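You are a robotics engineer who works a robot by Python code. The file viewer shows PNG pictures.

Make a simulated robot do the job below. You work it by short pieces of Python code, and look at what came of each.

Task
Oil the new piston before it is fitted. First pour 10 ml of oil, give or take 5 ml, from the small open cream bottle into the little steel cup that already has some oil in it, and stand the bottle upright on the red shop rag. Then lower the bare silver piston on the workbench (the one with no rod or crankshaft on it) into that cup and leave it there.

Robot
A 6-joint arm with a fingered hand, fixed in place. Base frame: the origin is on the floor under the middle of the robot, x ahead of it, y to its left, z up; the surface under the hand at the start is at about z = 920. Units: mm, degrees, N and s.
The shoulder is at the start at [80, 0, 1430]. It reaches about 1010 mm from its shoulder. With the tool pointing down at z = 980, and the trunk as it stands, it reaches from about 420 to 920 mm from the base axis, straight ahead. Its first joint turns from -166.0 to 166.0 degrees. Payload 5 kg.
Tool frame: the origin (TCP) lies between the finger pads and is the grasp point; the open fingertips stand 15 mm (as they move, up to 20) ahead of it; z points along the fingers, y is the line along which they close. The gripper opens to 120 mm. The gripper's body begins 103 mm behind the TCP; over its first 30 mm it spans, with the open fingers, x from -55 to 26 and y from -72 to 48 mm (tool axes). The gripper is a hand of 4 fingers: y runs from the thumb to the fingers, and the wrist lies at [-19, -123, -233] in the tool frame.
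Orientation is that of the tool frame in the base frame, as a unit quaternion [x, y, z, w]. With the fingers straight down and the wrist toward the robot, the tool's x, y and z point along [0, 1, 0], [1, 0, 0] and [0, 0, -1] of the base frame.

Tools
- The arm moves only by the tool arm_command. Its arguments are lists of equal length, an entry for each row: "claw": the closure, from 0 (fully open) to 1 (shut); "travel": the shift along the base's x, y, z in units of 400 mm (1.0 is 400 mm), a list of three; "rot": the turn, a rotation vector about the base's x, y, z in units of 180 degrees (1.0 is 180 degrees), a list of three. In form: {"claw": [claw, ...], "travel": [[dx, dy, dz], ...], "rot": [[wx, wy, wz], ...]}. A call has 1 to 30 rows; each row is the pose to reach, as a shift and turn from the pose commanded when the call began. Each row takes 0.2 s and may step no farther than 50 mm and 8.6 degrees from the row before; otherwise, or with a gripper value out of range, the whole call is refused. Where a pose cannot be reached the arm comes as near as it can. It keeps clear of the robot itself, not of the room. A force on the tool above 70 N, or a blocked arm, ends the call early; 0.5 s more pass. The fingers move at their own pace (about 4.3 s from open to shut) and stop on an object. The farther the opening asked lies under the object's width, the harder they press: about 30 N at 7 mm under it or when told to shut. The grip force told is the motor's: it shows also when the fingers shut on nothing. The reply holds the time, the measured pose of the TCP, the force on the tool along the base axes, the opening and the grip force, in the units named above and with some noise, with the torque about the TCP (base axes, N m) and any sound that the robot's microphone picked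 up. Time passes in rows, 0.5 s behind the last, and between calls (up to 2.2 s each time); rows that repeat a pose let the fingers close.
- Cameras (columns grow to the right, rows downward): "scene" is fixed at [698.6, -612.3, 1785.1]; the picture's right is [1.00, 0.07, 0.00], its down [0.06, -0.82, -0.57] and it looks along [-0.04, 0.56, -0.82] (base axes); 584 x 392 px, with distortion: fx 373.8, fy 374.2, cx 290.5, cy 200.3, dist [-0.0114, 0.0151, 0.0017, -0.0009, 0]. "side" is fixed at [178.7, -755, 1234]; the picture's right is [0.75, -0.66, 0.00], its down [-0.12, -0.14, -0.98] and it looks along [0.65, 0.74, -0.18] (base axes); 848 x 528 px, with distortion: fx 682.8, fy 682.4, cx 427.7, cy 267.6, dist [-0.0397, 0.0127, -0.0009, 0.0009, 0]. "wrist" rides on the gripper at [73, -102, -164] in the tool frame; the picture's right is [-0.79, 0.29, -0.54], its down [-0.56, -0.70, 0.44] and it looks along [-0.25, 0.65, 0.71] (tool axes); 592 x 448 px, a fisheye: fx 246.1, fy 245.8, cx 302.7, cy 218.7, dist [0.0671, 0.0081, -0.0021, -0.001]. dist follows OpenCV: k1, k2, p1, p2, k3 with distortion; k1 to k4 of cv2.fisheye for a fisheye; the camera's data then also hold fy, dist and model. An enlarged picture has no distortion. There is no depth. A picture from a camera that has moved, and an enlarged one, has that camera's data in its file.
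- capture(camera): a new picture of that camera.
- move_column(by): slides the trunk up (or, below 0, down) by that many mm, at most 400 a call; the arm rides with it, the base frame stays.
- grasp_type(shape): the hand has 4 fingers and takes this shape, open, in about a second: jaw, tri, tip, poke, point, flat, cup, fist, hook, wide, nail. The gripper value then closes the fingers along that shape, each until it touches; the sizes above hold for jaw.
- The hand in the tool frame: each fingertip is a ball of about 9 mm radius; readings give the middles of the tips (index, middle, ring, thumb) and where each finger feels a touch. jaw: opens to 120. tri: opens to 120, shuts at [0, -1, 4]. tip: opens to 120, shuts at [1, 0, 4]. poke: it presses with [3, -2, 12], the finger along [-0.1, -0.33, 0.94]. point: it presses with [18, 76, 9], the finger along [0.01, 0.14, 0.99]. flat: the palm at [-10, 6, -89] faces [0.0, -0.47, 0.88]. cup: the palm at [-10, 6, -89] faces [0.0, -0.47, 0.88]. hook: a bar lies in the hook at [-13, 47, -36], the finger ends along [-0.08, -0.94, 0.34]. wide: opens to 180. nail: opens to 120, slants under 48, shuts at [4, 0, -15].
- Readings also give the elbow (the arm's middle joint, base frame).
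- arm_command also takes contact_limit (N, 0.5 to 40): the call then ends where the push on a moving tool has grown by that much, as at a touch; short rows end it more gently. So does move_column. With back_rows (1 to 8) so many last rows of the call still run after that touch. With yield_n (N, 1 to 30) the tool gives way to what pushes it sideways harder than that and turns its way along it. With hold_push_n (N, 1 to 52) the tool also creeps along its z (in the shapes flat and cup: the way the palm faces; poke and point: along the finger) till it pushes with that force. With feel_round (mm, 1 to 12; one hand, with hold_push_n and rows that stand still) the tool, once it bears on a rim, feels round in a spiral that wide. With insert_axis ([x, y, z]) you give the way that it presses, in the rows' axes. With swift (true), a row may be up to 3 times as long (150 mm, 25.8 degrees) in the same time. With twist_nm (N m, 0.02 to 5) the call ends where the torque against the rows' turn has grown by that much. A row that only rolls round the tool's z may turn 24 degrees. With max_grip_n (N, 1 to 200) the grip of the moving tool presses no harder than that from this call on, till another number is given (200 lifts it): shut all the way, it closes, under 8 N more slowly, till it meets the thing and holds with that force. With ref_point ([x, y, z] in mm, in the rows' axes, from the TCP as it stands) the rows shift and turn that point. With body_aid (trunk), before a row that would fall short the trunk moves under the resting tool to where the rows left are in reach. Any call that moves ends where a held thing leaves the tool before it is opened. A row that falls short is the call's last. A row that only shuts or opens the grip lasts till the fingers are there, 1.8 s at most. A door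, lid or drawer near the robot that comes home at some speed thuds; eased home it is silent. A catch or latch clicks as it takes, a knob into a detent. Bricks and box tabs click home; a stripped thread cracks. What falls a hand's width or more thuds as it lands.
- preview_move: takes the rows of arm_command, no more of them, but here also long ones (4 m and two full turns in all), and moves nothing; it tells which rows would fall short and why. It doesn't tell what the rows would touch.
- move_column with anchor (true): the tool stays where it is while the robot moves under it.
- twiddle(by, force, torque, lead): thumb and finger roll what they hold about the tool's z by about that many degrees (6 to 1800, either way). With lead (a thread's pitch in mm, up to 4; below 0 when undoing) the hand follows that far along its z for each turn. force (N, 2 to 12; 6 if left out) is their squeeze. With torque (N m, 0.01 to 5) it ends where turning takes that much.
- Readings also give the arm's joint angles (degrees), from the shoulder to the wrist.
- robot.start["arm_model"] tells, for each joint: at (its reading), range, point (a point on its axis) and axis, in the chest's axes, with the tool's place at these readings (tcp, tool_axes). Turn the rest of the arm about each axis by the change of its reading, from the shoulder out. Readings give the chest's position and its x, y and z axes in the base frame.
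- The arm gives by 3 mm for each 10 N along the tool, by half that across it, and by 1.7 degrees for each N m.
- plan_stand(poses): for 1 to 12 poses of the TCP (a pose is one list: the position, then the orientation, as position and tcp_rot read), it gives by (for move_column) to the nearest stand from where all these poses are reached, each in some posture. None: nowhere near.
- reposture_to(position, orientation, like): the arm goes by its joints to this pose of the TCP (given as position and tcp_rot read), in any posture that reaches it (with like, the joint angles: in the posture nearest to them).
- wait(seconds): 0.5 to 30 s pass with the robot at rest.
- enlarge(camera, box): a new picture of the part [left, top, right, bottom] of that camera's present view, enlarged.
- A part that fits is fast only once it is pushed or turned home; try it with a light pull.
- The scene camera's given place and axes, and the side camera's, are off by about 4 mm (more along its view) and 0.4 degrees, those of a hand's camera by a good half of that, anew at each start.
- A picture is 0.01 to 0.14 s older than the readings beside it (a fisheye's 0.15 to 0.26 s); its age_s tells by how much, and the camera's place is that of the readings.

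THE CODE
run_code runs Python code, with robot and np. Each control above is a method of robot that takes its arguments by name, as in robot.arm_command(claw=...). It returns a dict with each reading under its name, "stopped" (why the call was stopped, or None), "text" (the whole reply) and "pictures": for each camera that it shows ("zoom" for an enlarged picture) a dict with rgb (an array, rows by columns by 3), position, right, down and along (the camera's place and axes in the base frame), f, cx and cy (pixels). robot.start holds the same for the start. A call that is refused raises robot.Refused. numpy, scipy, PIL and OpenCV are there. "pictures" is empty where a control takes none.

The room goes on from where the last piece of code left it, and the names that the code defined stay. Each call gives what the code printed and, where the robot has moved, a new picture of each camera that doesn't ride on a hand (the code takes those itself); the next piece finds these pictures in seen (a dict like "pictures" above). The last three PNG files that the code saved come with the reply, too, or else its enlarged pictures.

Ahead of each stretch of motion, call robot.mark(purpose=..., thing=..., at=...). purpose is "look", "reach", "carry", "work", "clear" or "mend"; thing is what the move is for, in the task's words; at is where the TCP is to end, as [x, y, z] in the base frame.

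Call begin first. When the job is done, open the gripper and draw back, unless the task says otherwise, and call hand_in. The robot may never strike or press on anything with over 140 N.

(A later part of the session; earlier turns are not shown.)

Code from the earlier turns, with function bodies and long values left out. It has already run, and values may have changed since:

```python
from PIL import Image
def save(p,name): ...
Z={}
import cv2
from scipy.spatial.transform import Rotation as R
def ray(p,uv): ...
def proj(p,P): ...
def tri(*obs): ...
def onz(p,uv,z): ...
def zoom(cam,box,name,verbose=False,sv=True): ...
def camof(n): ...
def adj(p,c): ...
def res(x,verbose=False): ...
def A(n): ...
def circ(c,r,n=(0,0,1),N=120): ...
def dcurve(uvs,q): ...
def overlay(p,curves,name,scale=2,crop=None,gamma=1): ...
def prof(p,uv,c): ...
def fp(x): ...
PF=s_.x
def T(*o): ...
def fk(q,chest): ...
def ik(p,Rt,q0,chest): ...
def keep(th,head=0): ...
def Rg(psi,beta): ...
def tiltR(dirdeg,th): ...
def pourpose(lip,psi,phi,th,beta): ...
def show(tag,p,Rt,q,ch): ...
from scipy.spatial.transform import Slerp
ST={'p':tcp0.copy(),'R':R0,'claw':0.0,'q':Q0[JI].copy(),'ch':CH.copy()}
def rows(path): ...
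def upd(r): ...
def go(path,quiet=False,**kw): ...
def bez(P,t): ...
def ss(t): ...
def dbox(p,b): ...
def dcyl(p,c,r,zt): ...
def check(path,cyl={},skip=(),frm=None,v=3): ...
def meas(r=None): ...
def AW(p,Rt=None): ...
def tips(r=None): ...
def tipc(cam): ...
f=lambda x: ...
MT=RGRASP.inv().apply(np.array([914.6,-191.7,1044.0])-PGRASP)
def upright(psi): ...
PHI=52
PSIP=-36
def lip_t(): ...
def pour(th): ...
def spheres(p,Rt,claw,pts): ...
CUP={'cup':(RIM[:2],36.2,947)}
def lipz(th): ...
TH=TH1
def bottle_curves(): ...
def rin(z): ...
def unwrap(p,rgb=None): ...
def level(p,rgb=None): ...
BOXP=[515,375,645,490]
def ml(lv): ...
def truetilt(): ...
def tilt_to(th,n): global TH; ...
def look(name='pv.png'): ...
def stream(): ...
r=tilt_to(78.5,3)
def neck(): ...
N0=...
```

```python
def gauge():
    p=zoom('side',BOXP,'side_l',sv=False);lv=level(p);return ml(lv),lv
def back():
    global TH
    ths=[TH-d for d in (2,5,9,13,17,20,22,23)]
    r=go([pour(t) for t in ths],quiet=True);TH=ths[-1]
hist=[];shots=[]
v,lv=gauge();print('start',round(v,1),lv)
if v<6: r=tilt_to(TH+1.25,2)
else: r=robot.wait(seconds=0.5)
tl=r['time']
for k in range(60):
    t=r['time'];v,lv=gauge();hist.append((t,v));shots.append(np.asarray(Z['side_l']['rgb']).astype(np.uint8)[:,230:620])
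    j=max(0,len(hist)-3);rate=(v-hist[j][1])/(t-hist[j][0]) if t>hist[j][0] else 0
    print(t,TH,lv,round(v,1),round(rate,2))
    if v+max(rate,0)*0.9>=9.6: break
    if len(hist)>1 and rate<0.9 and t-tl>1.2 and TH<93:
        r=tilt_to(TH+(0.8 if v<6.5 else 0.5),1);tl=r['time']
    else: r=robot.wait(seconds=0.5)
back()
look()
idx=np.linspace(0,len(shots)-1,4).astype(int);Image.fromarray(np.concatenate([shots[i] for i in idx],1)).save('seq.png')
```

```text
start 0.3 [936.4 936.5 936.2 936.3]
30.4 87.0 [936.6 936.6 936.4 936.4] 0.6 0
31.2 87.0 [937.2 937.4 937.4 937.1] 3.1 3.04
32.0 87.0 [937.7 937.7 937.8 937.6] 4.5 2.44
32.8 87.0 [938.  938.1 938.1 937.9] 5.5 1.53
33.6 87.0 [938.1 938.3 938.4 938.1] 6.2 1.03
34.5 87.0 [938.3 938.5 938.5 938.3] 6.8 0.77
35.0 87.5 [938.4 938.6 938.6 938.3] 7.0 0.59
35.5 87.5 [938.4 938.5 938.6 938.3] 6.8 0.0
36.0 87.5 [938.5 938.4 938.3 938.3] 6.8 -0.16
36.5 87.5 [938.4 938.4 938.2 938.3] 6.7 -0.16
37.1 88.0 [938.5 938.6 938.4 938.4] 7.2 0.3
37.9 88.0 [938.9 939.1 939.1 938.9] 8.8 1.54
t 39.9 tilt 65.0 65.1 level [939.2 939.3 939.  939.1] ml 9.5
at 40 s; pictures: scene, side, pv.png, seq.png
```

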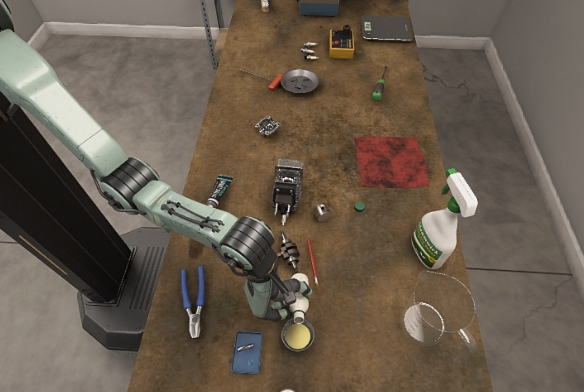

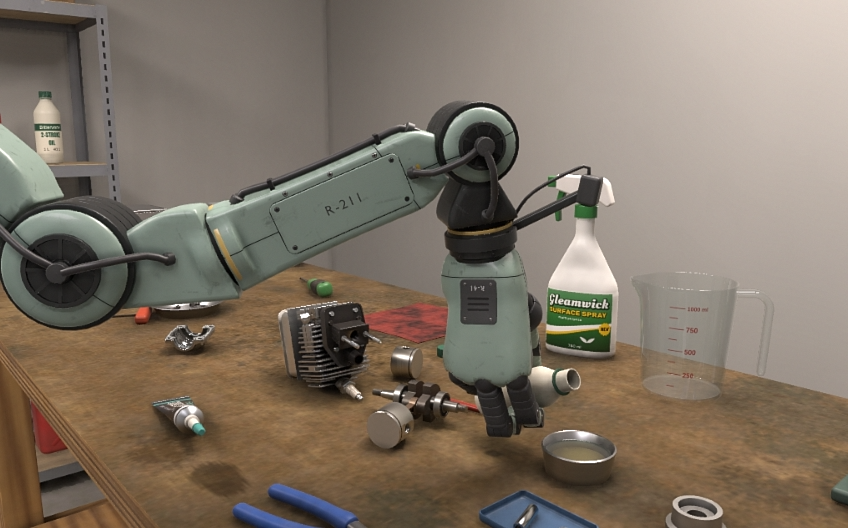

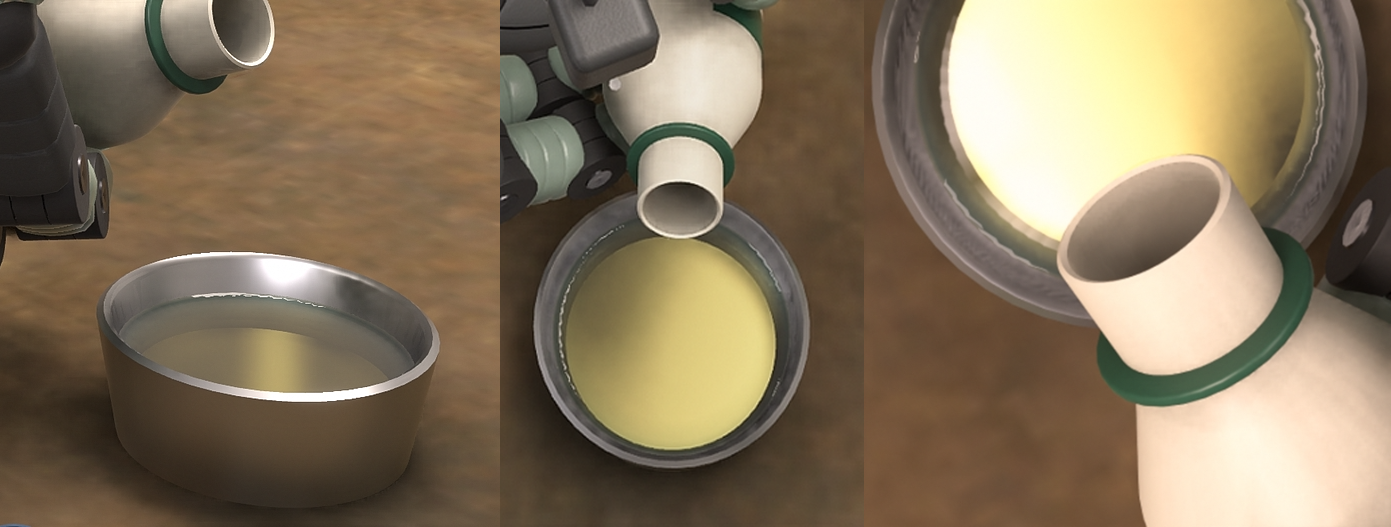

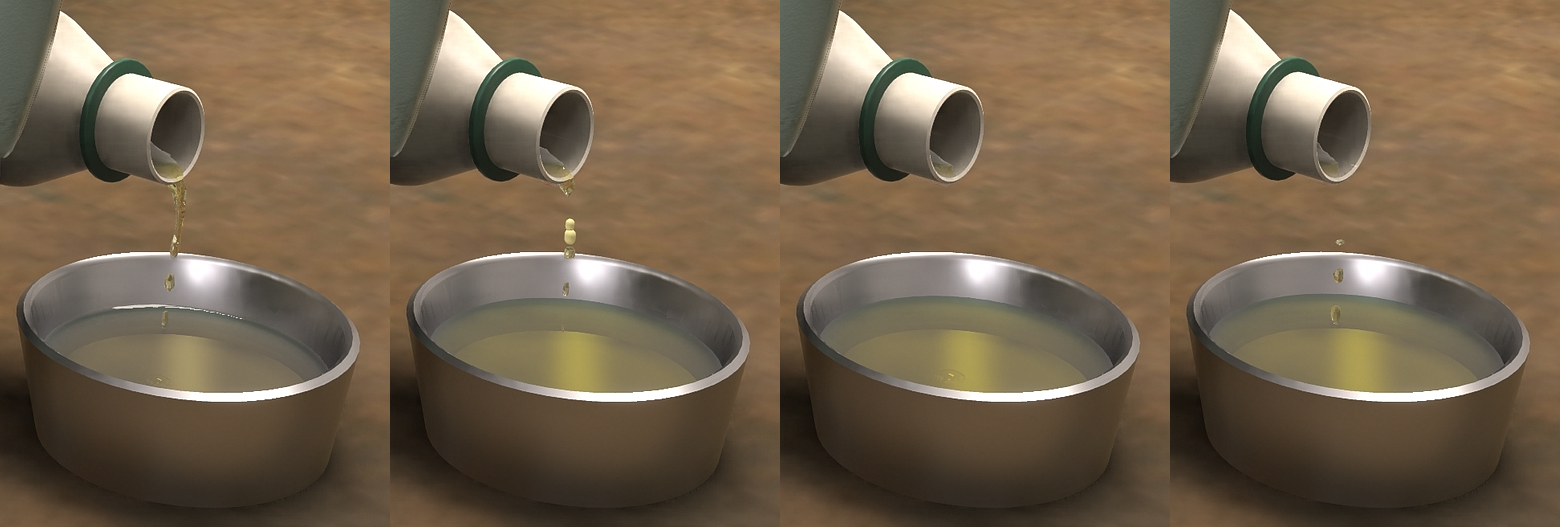

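```python
print(gauge())
RAG=np.array([940.,145.]);PSIR=42
RR=upright(PSIR);PR=np.r_[RAG,1045.3]-RR.apply(MT)
p0=ST['p'].copy();pe=PR+[0,0,12];N=30;path3=[]
for i in range(1,N+1):
    t=i/N;psi=PSIP+(PSIR-PSIP)*ss((t-0.05)/0.85);th=TH*(1-ss(t/0.55))
    path3.append((bez([p0,p0+[25,10,125],[850,-90,1085],pe+[-15,-25,115],pe],ss(t)),tiltR(psi-PHI,th)*upright(psi),1.0))
e3=check(path3,CUP,v=2)
print(robot.preview_move(**rows(path3))['text'])
```

```text
(np.float64(9.162402219234718), array([939.1, 939.2, 939. , 939.1]))
1 [ 698. -320.  994.] [  30.   39.   75.    2. -105.  123.] 0.0
3 [ 702. -316. 1010.] [  28.   38.   80.   -4. -104.  121.] 0.0
5 [ 713. -304. 1031.] [  24.   36.   85.  -12. -102.  117.] 0.0
7 [ 730. -279. 1051.] [ 18.  33.  90. -20. -96. 112.] 0.0
9 [ 754. -240. 1068.] [ 12.  30.  94. -28. -88. 109.] 0.0
11 [ 783. -188. 1080.] [  7.  27.  95. -33. -77. 107.] 0.0
13 [ 816. -125. 1086.] [  2.  25.  93. -36. -67. 106.] 0.0
15 [ 848.  -59. 1087.] [ -2.  26.  89. -35. -59. 105.] 0.0
17 [ 876.    3. 1082.] [ -5.  29.  83. -31. -53. 101.] 0.0
19 [ 900.   56. 1071.] [ -7.  32.  77. -26. -47.  97.] 0.0
21 [ 917.   97. 1056.] [ -8.  34.  70. -21. -41.  92.] 0.0
23 [ 928.  123. 1037.] [ -8.  36.  63. -17. -35.  88.] 0.0
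25 [ 934.  137. 1018.] [ -8.  38.  57. -15. -30.  86.] 0.0
27 [ 937.  143. 1003.] [ -9.  39.  53. -17. -27.  88.] 0.0
29 [938. 144. 998.] [ -9.  39.  51. -18. -26.  89.] 0.0
max step 36.8 7.0 joint 5.4
{'engine': (25, 'fore', 29), 'crank': (25, 'bbase', 0), 'piston': (69, 'bbase', 13), 'table': (11, 'bbase', 29), 'cup': (13, 'index', 0)}
every row is in reach
fingertips at the last pose, as now bent (base frame): [[962.0, 131.0, 1005.0], [954.0, 122.0, 986.0], [872.0, 92.0, 1009.0], [921.0, 166.0, 995.0]]
at 40 s; pictures: scene, side, 121_zoom.png
```

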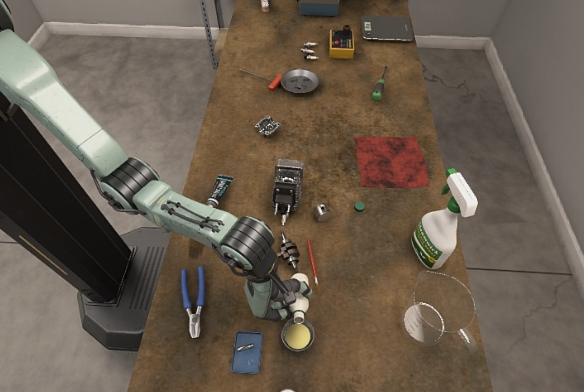

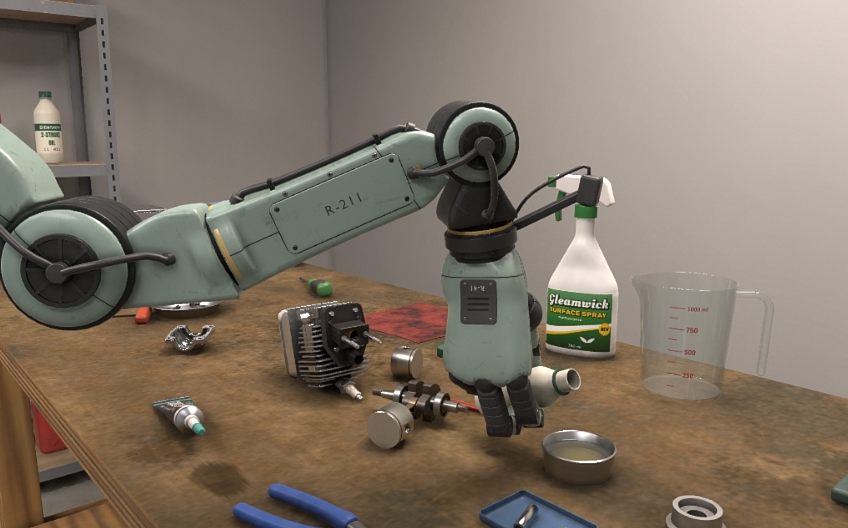

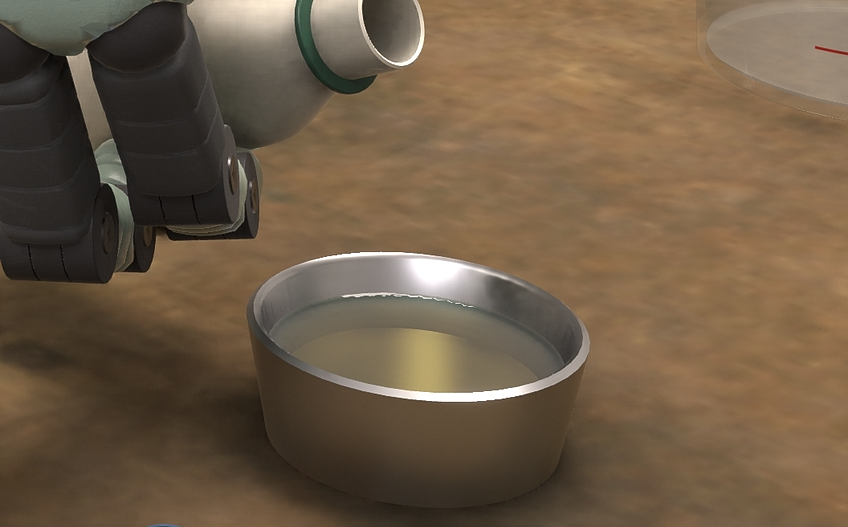

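```python
RAG=np.array([940.,155.]);PSIR=38
RR=upright(PSIR);PR=np.r_[RAG,1045.3]-RR.apply(MT)
p0=ST['p'].copy();pe=PR+[0,0,9];N=30;path3=[]
for i in range(1,N+1):
    t=i/N;psi=PSIP+(PSIR-PSIP)*ss((t-0.05)/0.85);th=TH*(1-ss(t/0.55))
    path3.append((bez([p0,p0+[25,10,125],[850,-90,1090],pe+[-15,-25,115],pe],ss(t)),tiltR(psi-PHI,th)*upright(psi),1.0))
e3=check(path3,CUP,v=10)
robot.mark(purpose='carry',thing='small cream bottle onto the red shop rag',at=PR.tolist())
r=go(path3)
p=zoom('wrist',[170,170,350,345],'w_p',sv=False);overlay(AW(p),bottle_curves(),'o1.png',1)
zoom('side',[340,215,500,345],'side_r',sv=False);overlay(A('side_r'),bottle_curves(),'o2.png',1)
zoom('scene',[335,105,445,190],'scene_r',sv=False);overlay(A('scene_r'),bottle_curves(),'o3.png',2)
```

```text
9 [ 754. -240. 1069.] [ 12.  30.  94. -28. -88. 110.] 0.0
19 [ 900.   64. 1070.] [ -9.  32.  76. -32. -49. 103.] 0.0
29 [938. 155. 995.] [-11.  40.  50. -31. -28. 103.] 0.0
max step 37.4 6.9 joint 5.1
{'engine': (35, 'fore', 29), 'crank': (25, 'bbase', 0), 'piston': (69, 'bbase', 13), 'table': (8, 'bbase', 29), 'cup': (13, 'index', 0)}
time: 46.3
position: [937.5, 154.5, 995.5]
tcp_rot: [0.824, 0.286, 0.465, -0.154]
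contact_force: [0.6, -0.4, -0.3]
ft_torque: [0.02, 0.05, -0.03]
opening: 36.7
grasp_force: 12.5
shape: tri
fingertips: [[10.7, 25.9, 4.2], [-11.1, 26.6, 4.7], [-33.0, -5.6, -78.1], [0.4, -26.9, 2.9]]
touch: [[10.6, 18.9, 3.6], [-10.3, 20.6, 5.7], -, [-0.3, -20.2, 3.4]]
joint angles: [-11.5, 39.5, 0.0, 50.0, -31.2, -27.8, 103.8]
elbow: [365.5, 55.8, 1136.4]
joints allow a turn about the tool's z of: [70.0, -20.0]
trunk travel left (down, up): [-709.0, 131.0]
chest position: [1.2, 1.0, 1429.5]
chest axes: [[1.0, 0.0, -0.0002], [0.0, 1.0, 0.0], [0.0002, 0.0, 1.0]]
err [-0.1 -0.2  1. ] [-0.11  0.   -0.12]
at 46 s; pictures: scene, side, o1.png, o2.png, o3.png
```

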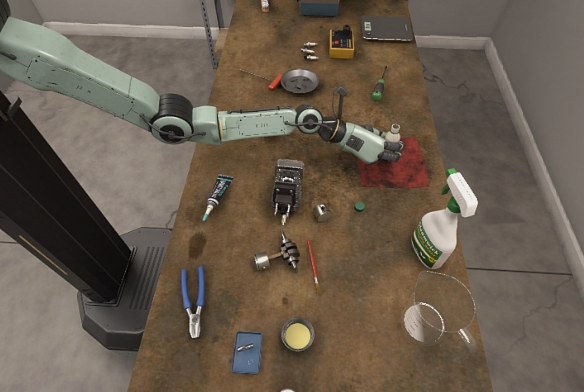

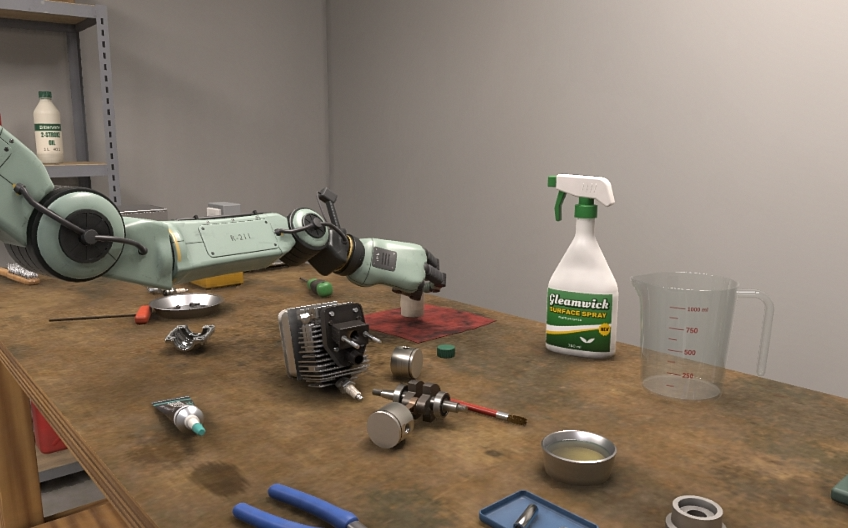

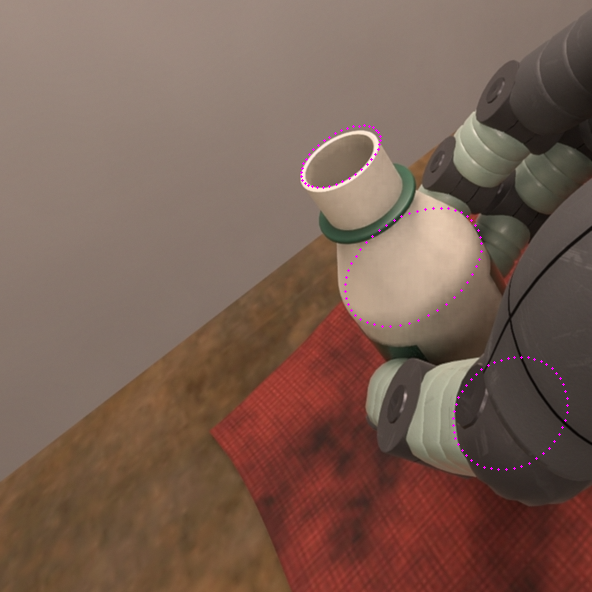

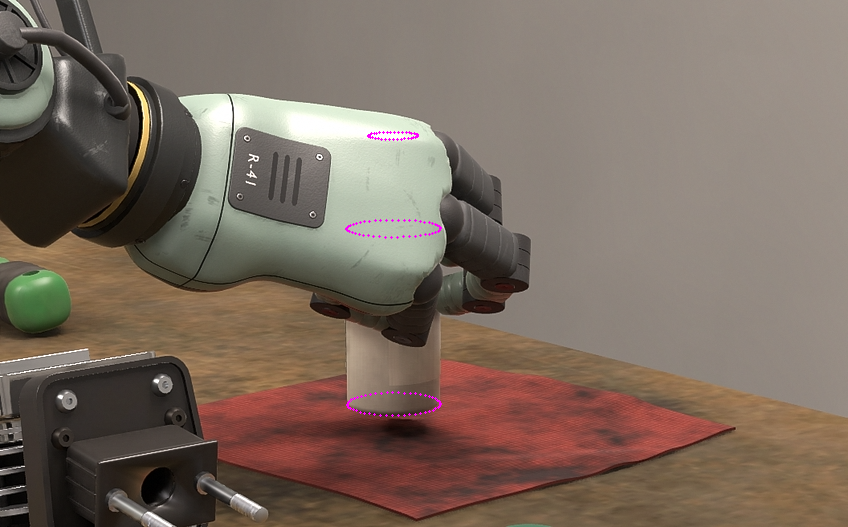

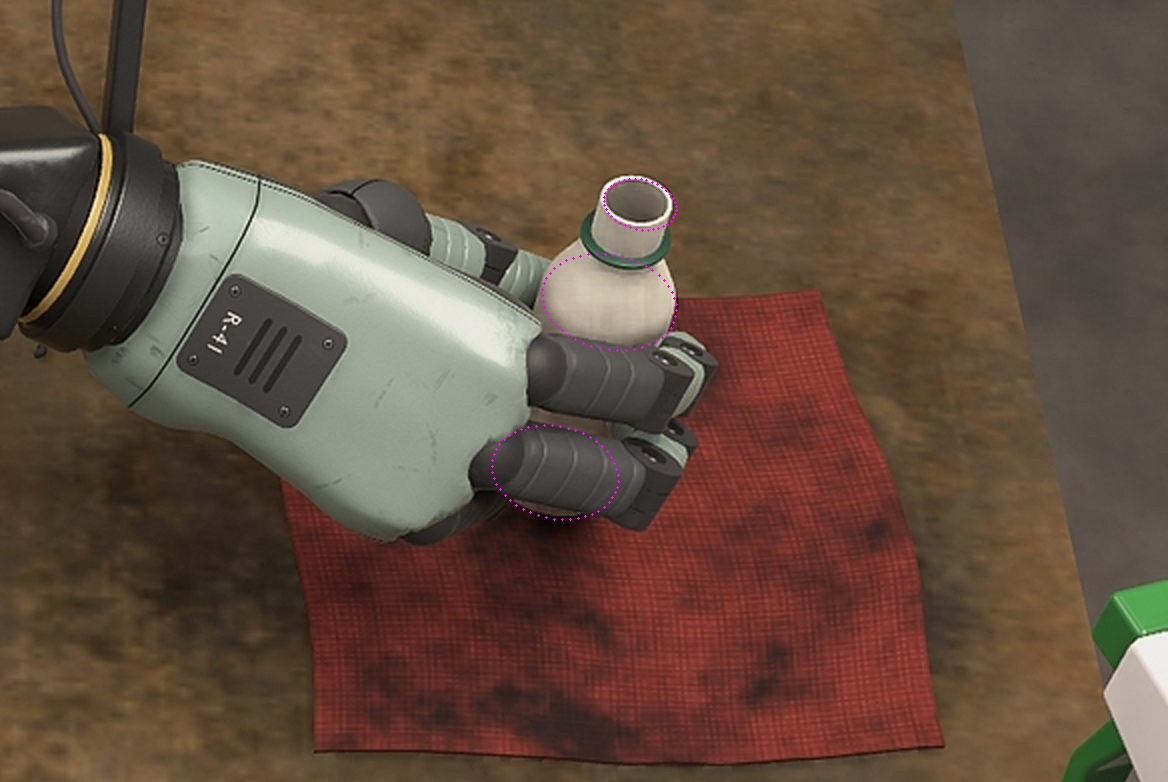

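```python
p0=ST['p'].copy()
r=go([(p0-[0,0,d],RR,1.0) for d in (3,6,8,9.5,10.8,12,13.2,14.4)],contact_limit=2.5)
zoom('side',[360,265,470,340],'side_r')
```

```text
STOPPED stopped in row 7: the force on the tool changed by as much as was asked; the commanded pose now lies on the row's line, as far along as the tool got
time: 48.2
position: [936.9, 155.4, 984.5]
tcp_rot: [0.824, 0.286, 0.465, -0.154]
contact_force: [0.3, -1.2, 0.2]
ft_torque: [0.01, -0.01, 0.03]
opening: 36.6
grasp_force: 12.1
shape: tri
fingertips: [[10.7, 25.9, 4.2], [-11.1, 26.6, 4.7], [-33.0, -5.6, -78.1], [0.4, -26.9, 2.9]]
touch: [[11.7, 18.4, 3.2], [-10.9, 20.6, 6.0], -, [0.8, -20.6, 3.3]]
joint angles: [-11.5, 39.8, 0.0, 47.5, -33.4, -26.0, 106.3]
elbow: [363.7, 60.2, 1141.6]
joints allow a turn about the tool's z of: [60.0, -20.0]
trunk travel left (down, up): [-709.0, 131.0]
chest position: [0.8, 1.0, 1429.5]
chest axes: [[1.0, 0.0, 0.0001], [0.0, 1.0, 0.0], [-0.0001, 0.0, 1.0]]
stopped in row 7: the force on the tool changed by as much as was asked; the commanded pose now lies on the row's line, as far along as the tool got
err [0. 0. 0.] [0. 0. 0.]
at 48 s; pictures: scene, side, side_r.png
```

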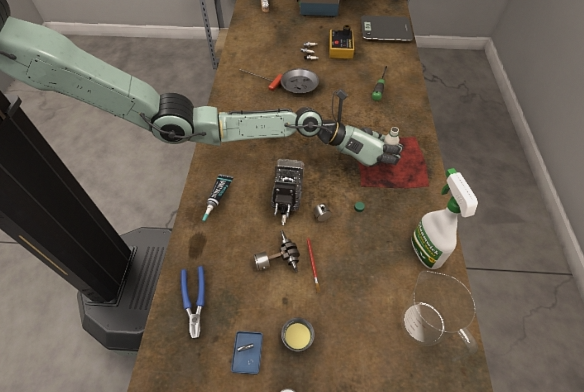

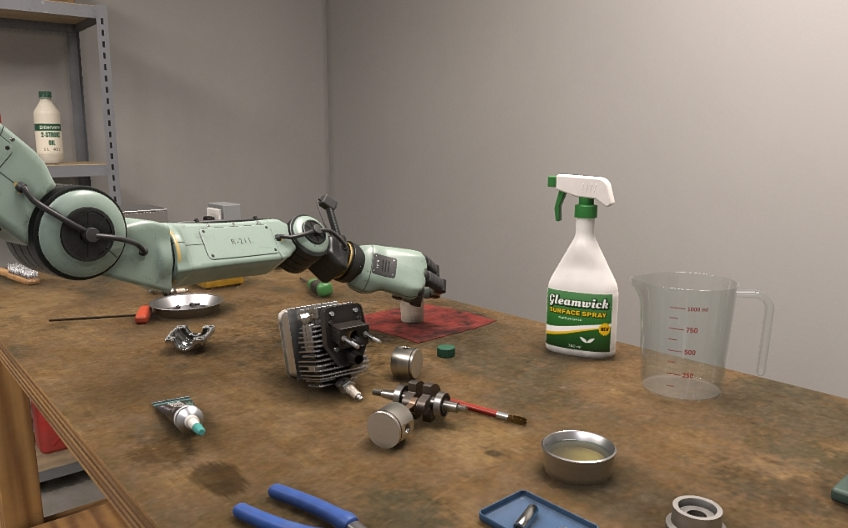

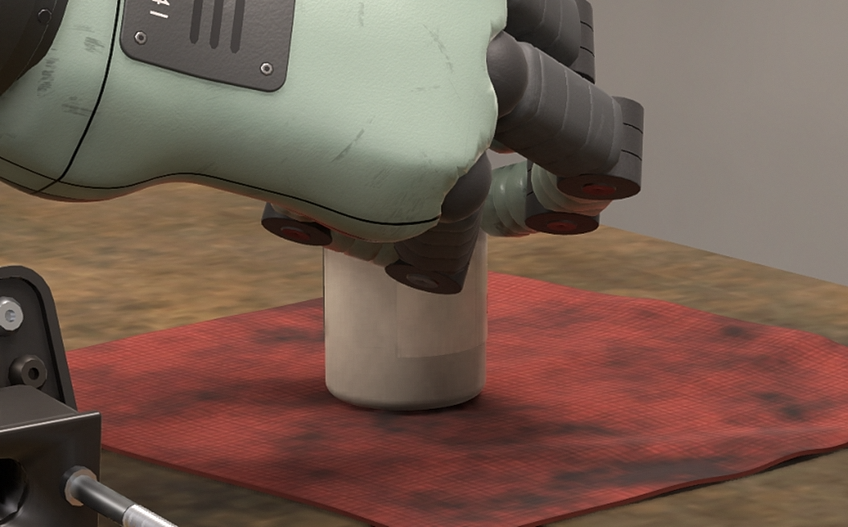

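```python
ST['p']=np.array([PR[0],PR[1],ST['p'][2]]);ST['R']=RR
p0=ST['p'].copy();zr=RR.apply([0,0,1]);PB=p0-85*zr+[0,0,18]
HOLD=False
path=[(p0,RR,0.45)]+[(bez([p0,p0-45*zr,PB],ss(i/8)),RR,0.45-0.045*i) for i in range(1,9)]
check(path,{'bottle':(RAG,20.5,1044)},v=4)
robot.mark(purpose='clear',thing='small cream bottle',at=PB.tolist())
r=go(path)
zoom('side',[320,215,500,345],'side_r')
zoom('scene',[325,105,445,195],'scene_r')
```

```text
3 [ 919.  140. 1001.] [-10.  35.  59. -25. -31.  97.] 0.0
7 [ 882.  112. 1043.] [ -8.  29.  77. -16. -42.  87.] 0.0
8 [ 880.  110. 1047.] [ -8.  28.  78. -16. -42.  86.] 0.0
max step 17.8 0 joint 5.7
{'engine': (27, 'fore', 2), 'table': (38, 'rk', 0), 'bottle': (10, 'mid', 0)}
time: 51.7
position: [878.1, 109.9, 1047.2]
tcp_rot: [0.824, 0.286, 0.465, -0.154]
contact_force: [0.1, -0.9, -1.2]
ft_torque: [0.01, -0.01, 0.02]
opening: 108.9
grasp_force: 0.0
shape: tri
fingertips: [[12.4, 63.4, 5.4], [-10.4, 62.3, 5.1], [-33.6, -7.8, -65.2], [-0.2, -63.6, 4.0]]
joint angles: [-8.1, 28.1, 0.0, 78.5, -16.4, -42.4, 86.5]
elbow: [307.9, 30.4, 1089.1]
joints allow a turn about the tool's z of: [130.0, -30.0]
trunk travel left (down, up): [-709.0, 131.0]
chest position: [1.0, 1.0, 1429.5]
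chest axes: [[1.0, 0.0, -0.0001], [0.0, 1.0, 0.0], [0.0001, 0.0, 1.0]]
err [-1.9 -0.4  0.5] [-0.11  0.   -0.12]
at 52 s; pictures: scene, side, side_r.png, scene_r.png
```

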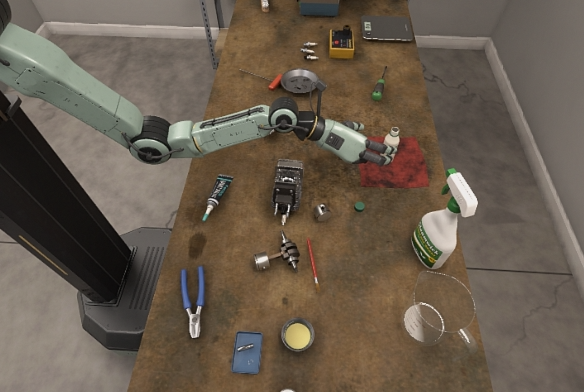

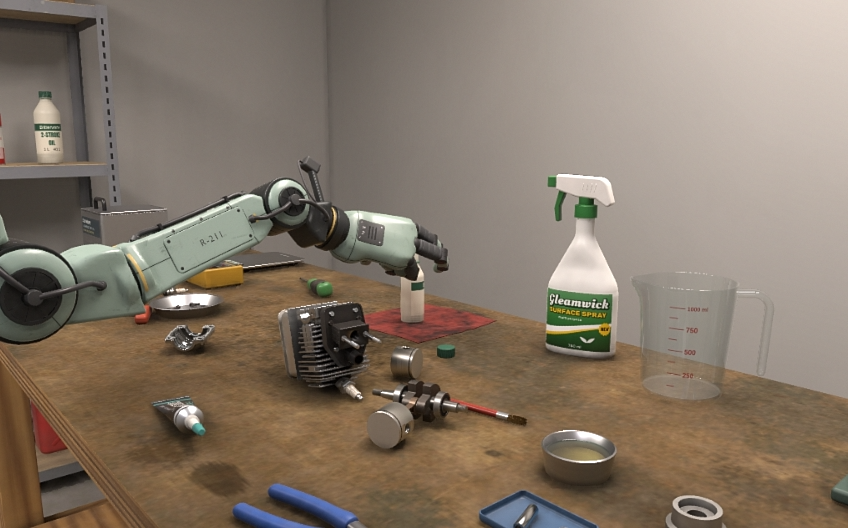

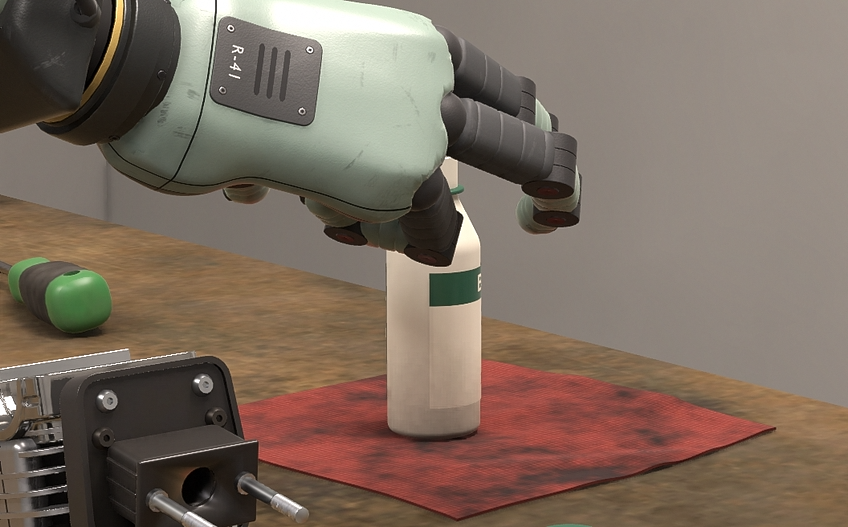

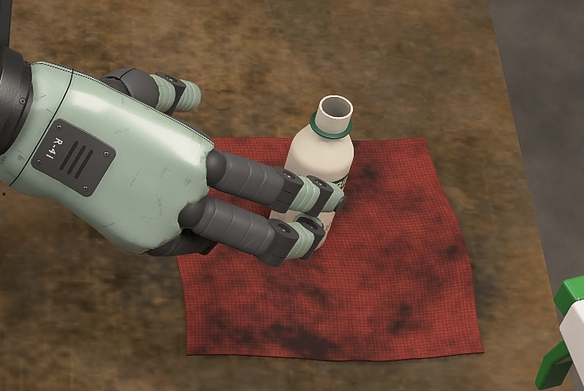

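```python
NP=np.array([np.cos(PF[3]),np.sin(PF[3]),0]);PC=PF[:3]-NP*PF[5]/2;PC[2]=941.0
zt=np.array([0,0,-1.]);RP0=R.from_matrix(np.c_[np.cross(NP,zt),NP,zt])
RP=R.from_rotvec(-NP*np.radians(8))*RP0
print('tool z',RP.apply([0,0,1]),PC)
PIN=np.array([0.5,0,4.]);PP=PC+[0,0,15]-RP.apply(PIN)
zp=RP.apply([0,0,1]);PH=PP-38*zp
p0=ST['p'].copy();sl=Slerp([0,1],R.concatenate([ST['R'],RP]));N=16
path4=[(bez([p0,p0+[-45,-50,10],PH-55*zp+[5,10,0],PH],ss(i/N)),sl(ss(i/N)),0.53*min(1,i/N/0.85)) for i in range(1,N+1)]
e4=check(path4+[(PH+(PP-PH)*k/3,RP,0.53) for k in (1,2,3)],{'bottle':(RAG,20.5,1044)},v=2)
print(robot.preview_move(**rows(path4))['text'])
```

```text
tool z [-0.124 -0.063 -0.99 ] [748.348 -62.554 941.   ]
1 [ 874.  104. 1048.] [ -8.  28.  80. -16. -47.  84.] 0.0
3 [ 857.   83. 1050.] [ -7.  29.  84. -16. -58.  79.] 0.0
5 [ 832.   50. 1051.] [ -6.  31.  88. -18. -71.  73.] 0.0
7 [ 804.   11. 1046.] [ -5.  33.  88. -21. -84.  66.] 0.0
9 [ 779.  -24. 1035.] [ -4.  35.  85. -26. -92.  60.] 0.0
11 [ 763.  -48. 1020.] [ -4.  38.  79. -32. -97.  57.] 0.0
13 [ 755.  -58. 1004.] [ -5.  40.  72. -36. -99.  56.] 0.0
15 [753. -60. 998.] [ -5.  42.  68. -37. -99.  56.] 0.0
17 [750. -62. 973.] [ -5.  40.  67. -37. -97.  57.] 0.0
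18 [748. -63. 960.] [ -5.  40.  66. -37. -95.  58.] 0.0
max step 24.5 6.3 joint 6.9
{'engine': (22, 'thumb2', 18), 'studs': (53, 'rk', 18), 'crank': (43, 'rk', 18), 'piston': (-7, 'index', 18), 'table': (21, 'index', 18), 'bottle': (63, 'index', 0)}
every row is in reach
fingertips at the last pose, as now bent (base frame): [[791.0, -112.0, 991.0], [771.0, -122.0, 994.0], [728.0, -64.0, 1066.0], [724.0, -4.0, 994.0]]
at 52 s; pictures: scene, side
```

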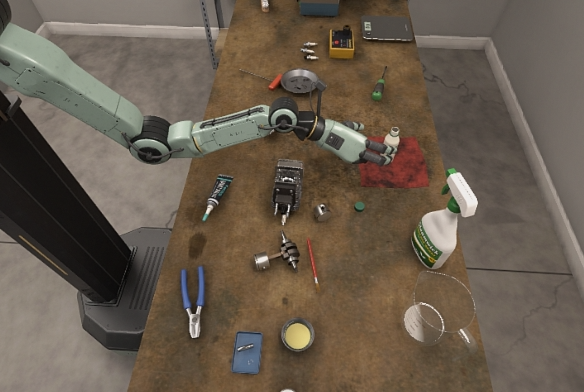

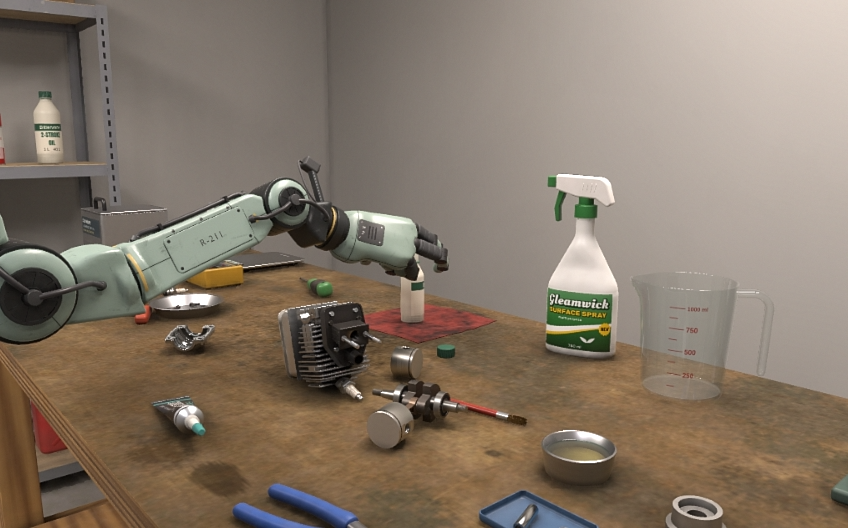

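```python
robot.mark(purpose='reach',thing='bare silver piston',at=PP.tolist())
r=robot.grasp_type(shape='tip');print(r['fingertips'],r['opening'])
r=go(path4)
def pist(c,n=None):
    n=NP if n is None else n
    return [circ(c+n*PF[5]/2,PF[4]-0.6,n,50),circ(c-n*PF[5]/2,PF[4],n,50)]
p=zoom('wrist',[240,200,400,380],'w_h',sv=False);WH=AW(p);overlay(WH,pist(PC)+tipc(WH),'o1.png',2)
zoom('side',[340,290,480,390],'side_h',sv=False);overlay(A('side_h'),pist(PC)+tipc(A('side_h')),'o2.png',1)
zoom('scene',[277,170,377,237],'scene_h',sv=False);overlay(A('scene_h'),pist(PC)+tipc(A('scene_h')),'o3.png',2)
```

```text
[[0.9, 64.3, 4.1], [-11.2, -3.5, -52.1], [-33.6, -7.8, -65.2], [-0.1, -69.2, 1.9]] 110.8
time: 56.4
position: [753.6, -61.8, 998.4]
tcp_rot: [0.971, 0.229, -0.068, 0.016]
contact_force: [1.1, 0.4, -0.2]
ft_torque: [-0.02, -0.01, 0.0]
opening: 55.9
grasp_force: 0.1
shape: tip
fingertips: [[-0.3, 37.3, 5.4], [-11.3, -4.5, -55.8], [-32.7, -8.0, -65.8], [0.2, -38.3, 3.6]]
joint angles: [-5.0, 41.6, 0.0, 68.6, -37.5, -99.3, 55.9]
elbow: [376.9, 27.4, 1152.2]
joints allow a turn about the tool's z of: [40.0, -140.0]
trunk travel left (down, up): [-709.0, 131.0]
chest position: [1.0, 1.1, 1429.5]
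chest axes: [[1.0, 0.0, 0.0], [0.0, 1.0, -0.0001], [0.0, 0.0001, 1.0]]
err [ 0.5 -1.7  0.7] [-0.    0.01 -0.27]
at 56 s; pictures: scene, side, o1.png, o2.png, o3.png
```

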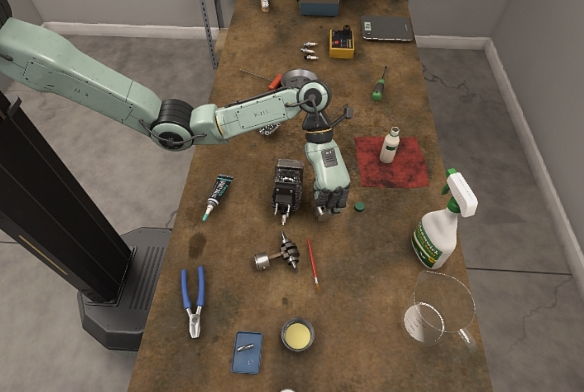

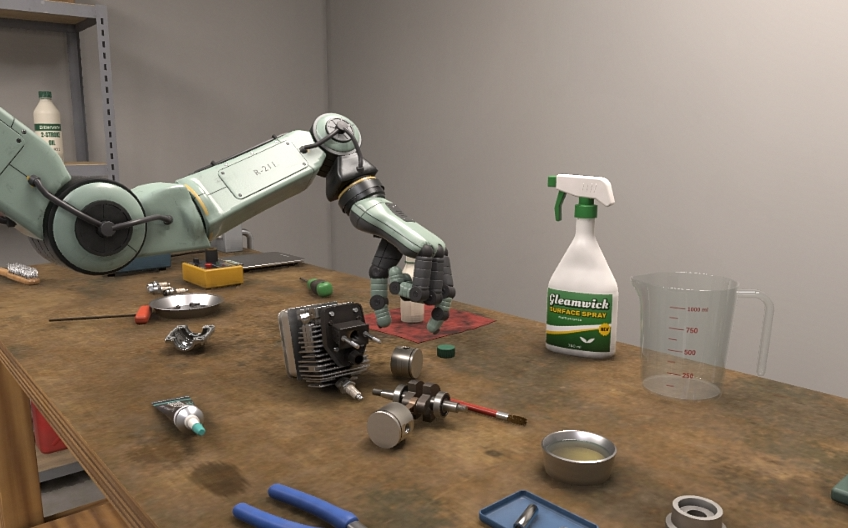

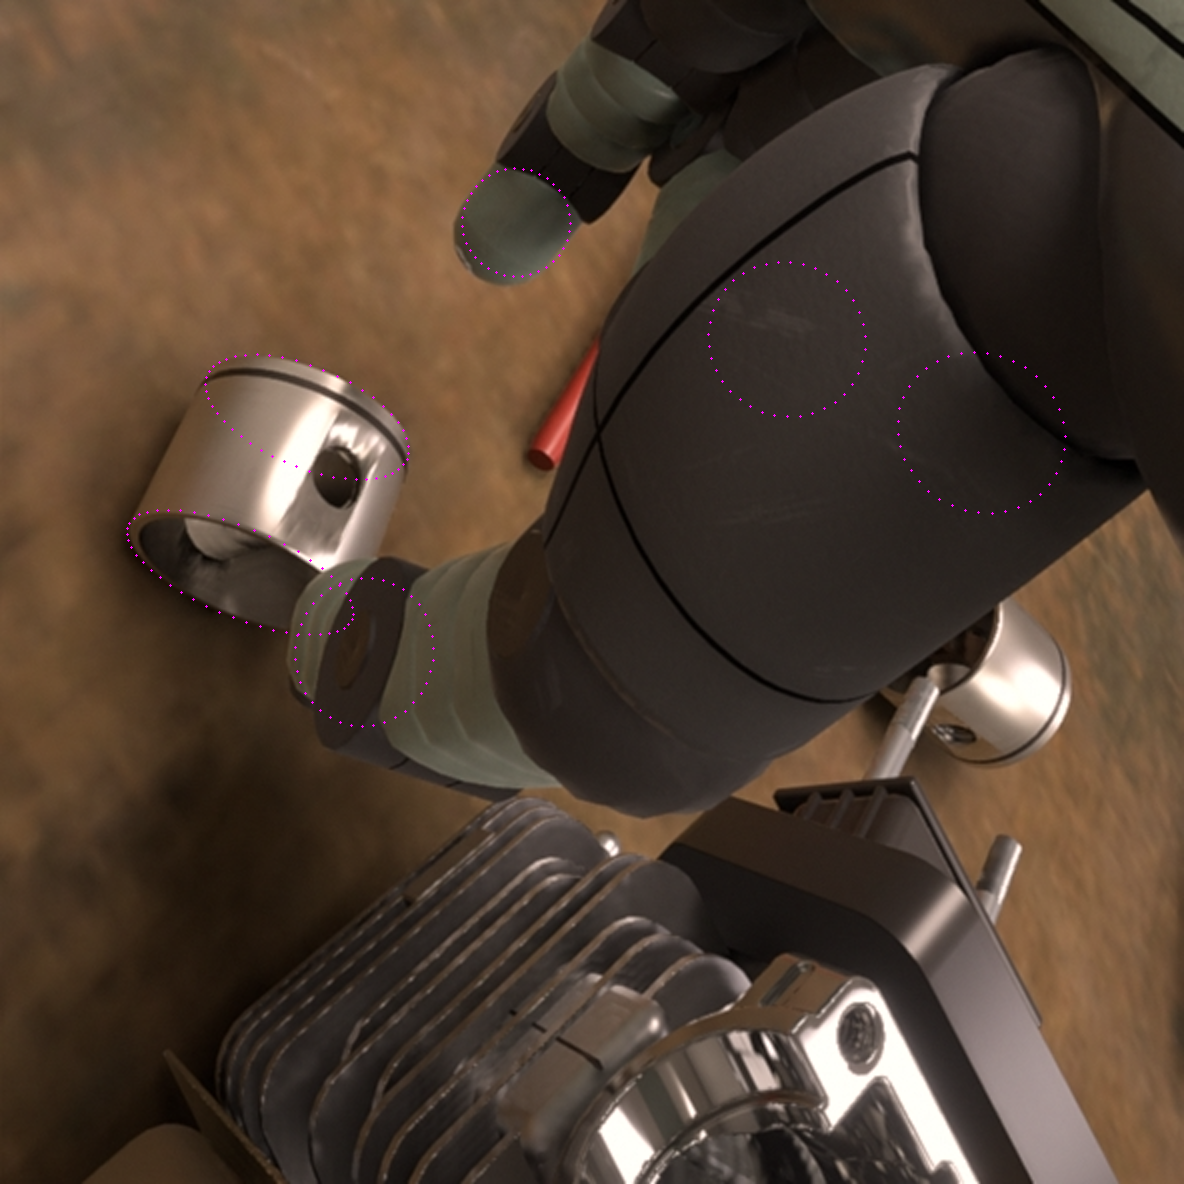

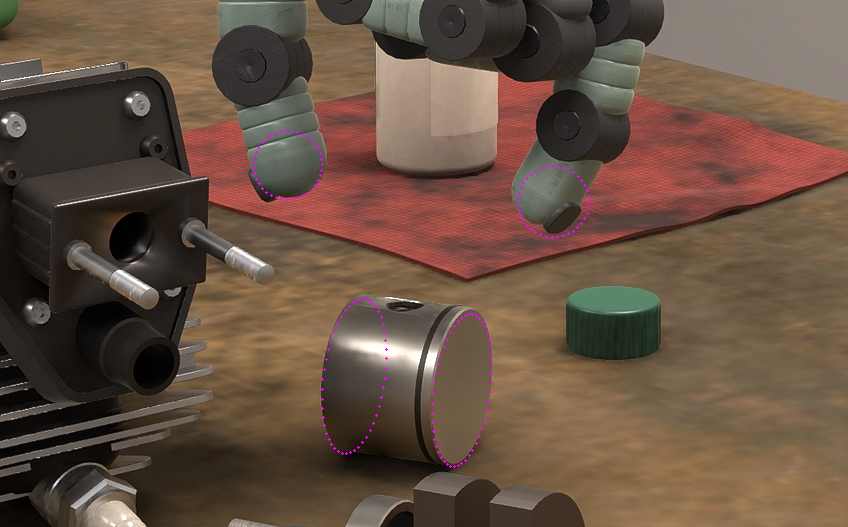

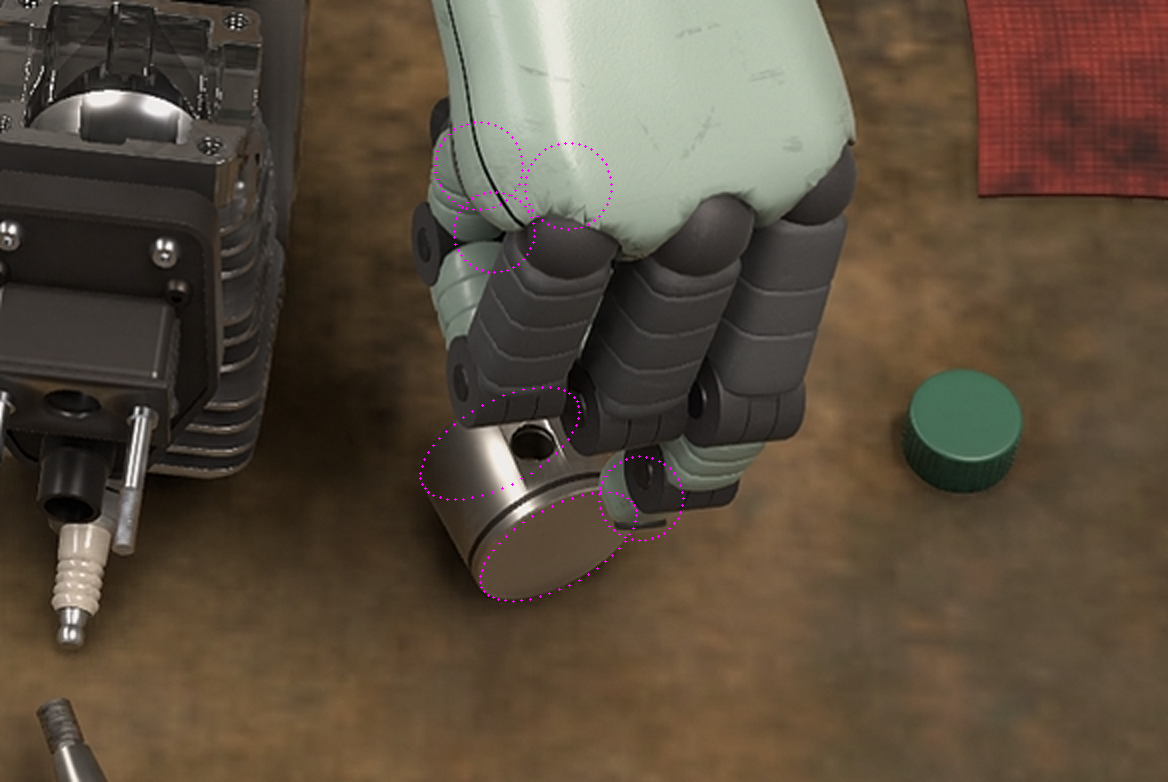

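```python
PIN=np.array([0.2,-0.3,4.3]);PP=PC+[0,0,14.3]-RP.apply(PIN)-np.array([0.3,-1.0,0.4])
robot.mark(purpose='reach',thing='bare silver piston',at=PP.tolist())
p0=ST['p'].copy();N=6;cl=[0.53,0.53,0.55,0.58,0.61,0.64]
r=go([(p0+(PP-p0)*ss(i/N),RP,cl[i-1]) for i in range(1,N+1)]+[(PP,RP,1.0)],max_grip_n=7)
zoom('side',[360,315,470,395],'side_h',sv=False);overlay(A('side_h'),pist(PC),'o2.png',1)
p=zoom('wrist',[240,210,370,350],'w_h',sv=False);WH=AW(p);overlay(WH,pist(PC),'o1.png',1)
```

```text
time: 59.6
position: [747.3, -61.1, 960.5]
tcp_rot: [0.971, 0.229, -0.067, 0.016]
contact_force: [0.1, -0.3, 0.3]
ft_torque: [0.03, 0.02, 0.02]
opening: 26.8
grasp_force: 7.1
shape: tip
fingertips: [[2.4, 18.7, 3.7], [-10.1, -4.5, -63.2], [-32.4, -7.4, -72.0], [0.9, -20.6, 3.3]]
touch: [[1.3, 13.5, 1.6], -, -, [1.4, -15.8, -1.2]]
joint angles: [-5.0, 39.5, 0.0, 65.8, -37.1, -95.4, 58.8]
elbow: [371.9, 23.9, 1138.5]
joints allow a turn about the tool's z of: [30.0, -140.0]
trunk travel left (down, up): [-709.0, 131.0]
chest position: [1.0, 1.0, 1429.5]
chest axes: [[1.0, 0.0, -0.0001], [0.0, 1.0, 0.0], [0.0001, 0.0, 1.0]]
err [-1.2  0.5  1.3] [ 0.03 -0.1  -0.27]
at 60 s; pictures: scene, side, o2.png, o1.png
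```

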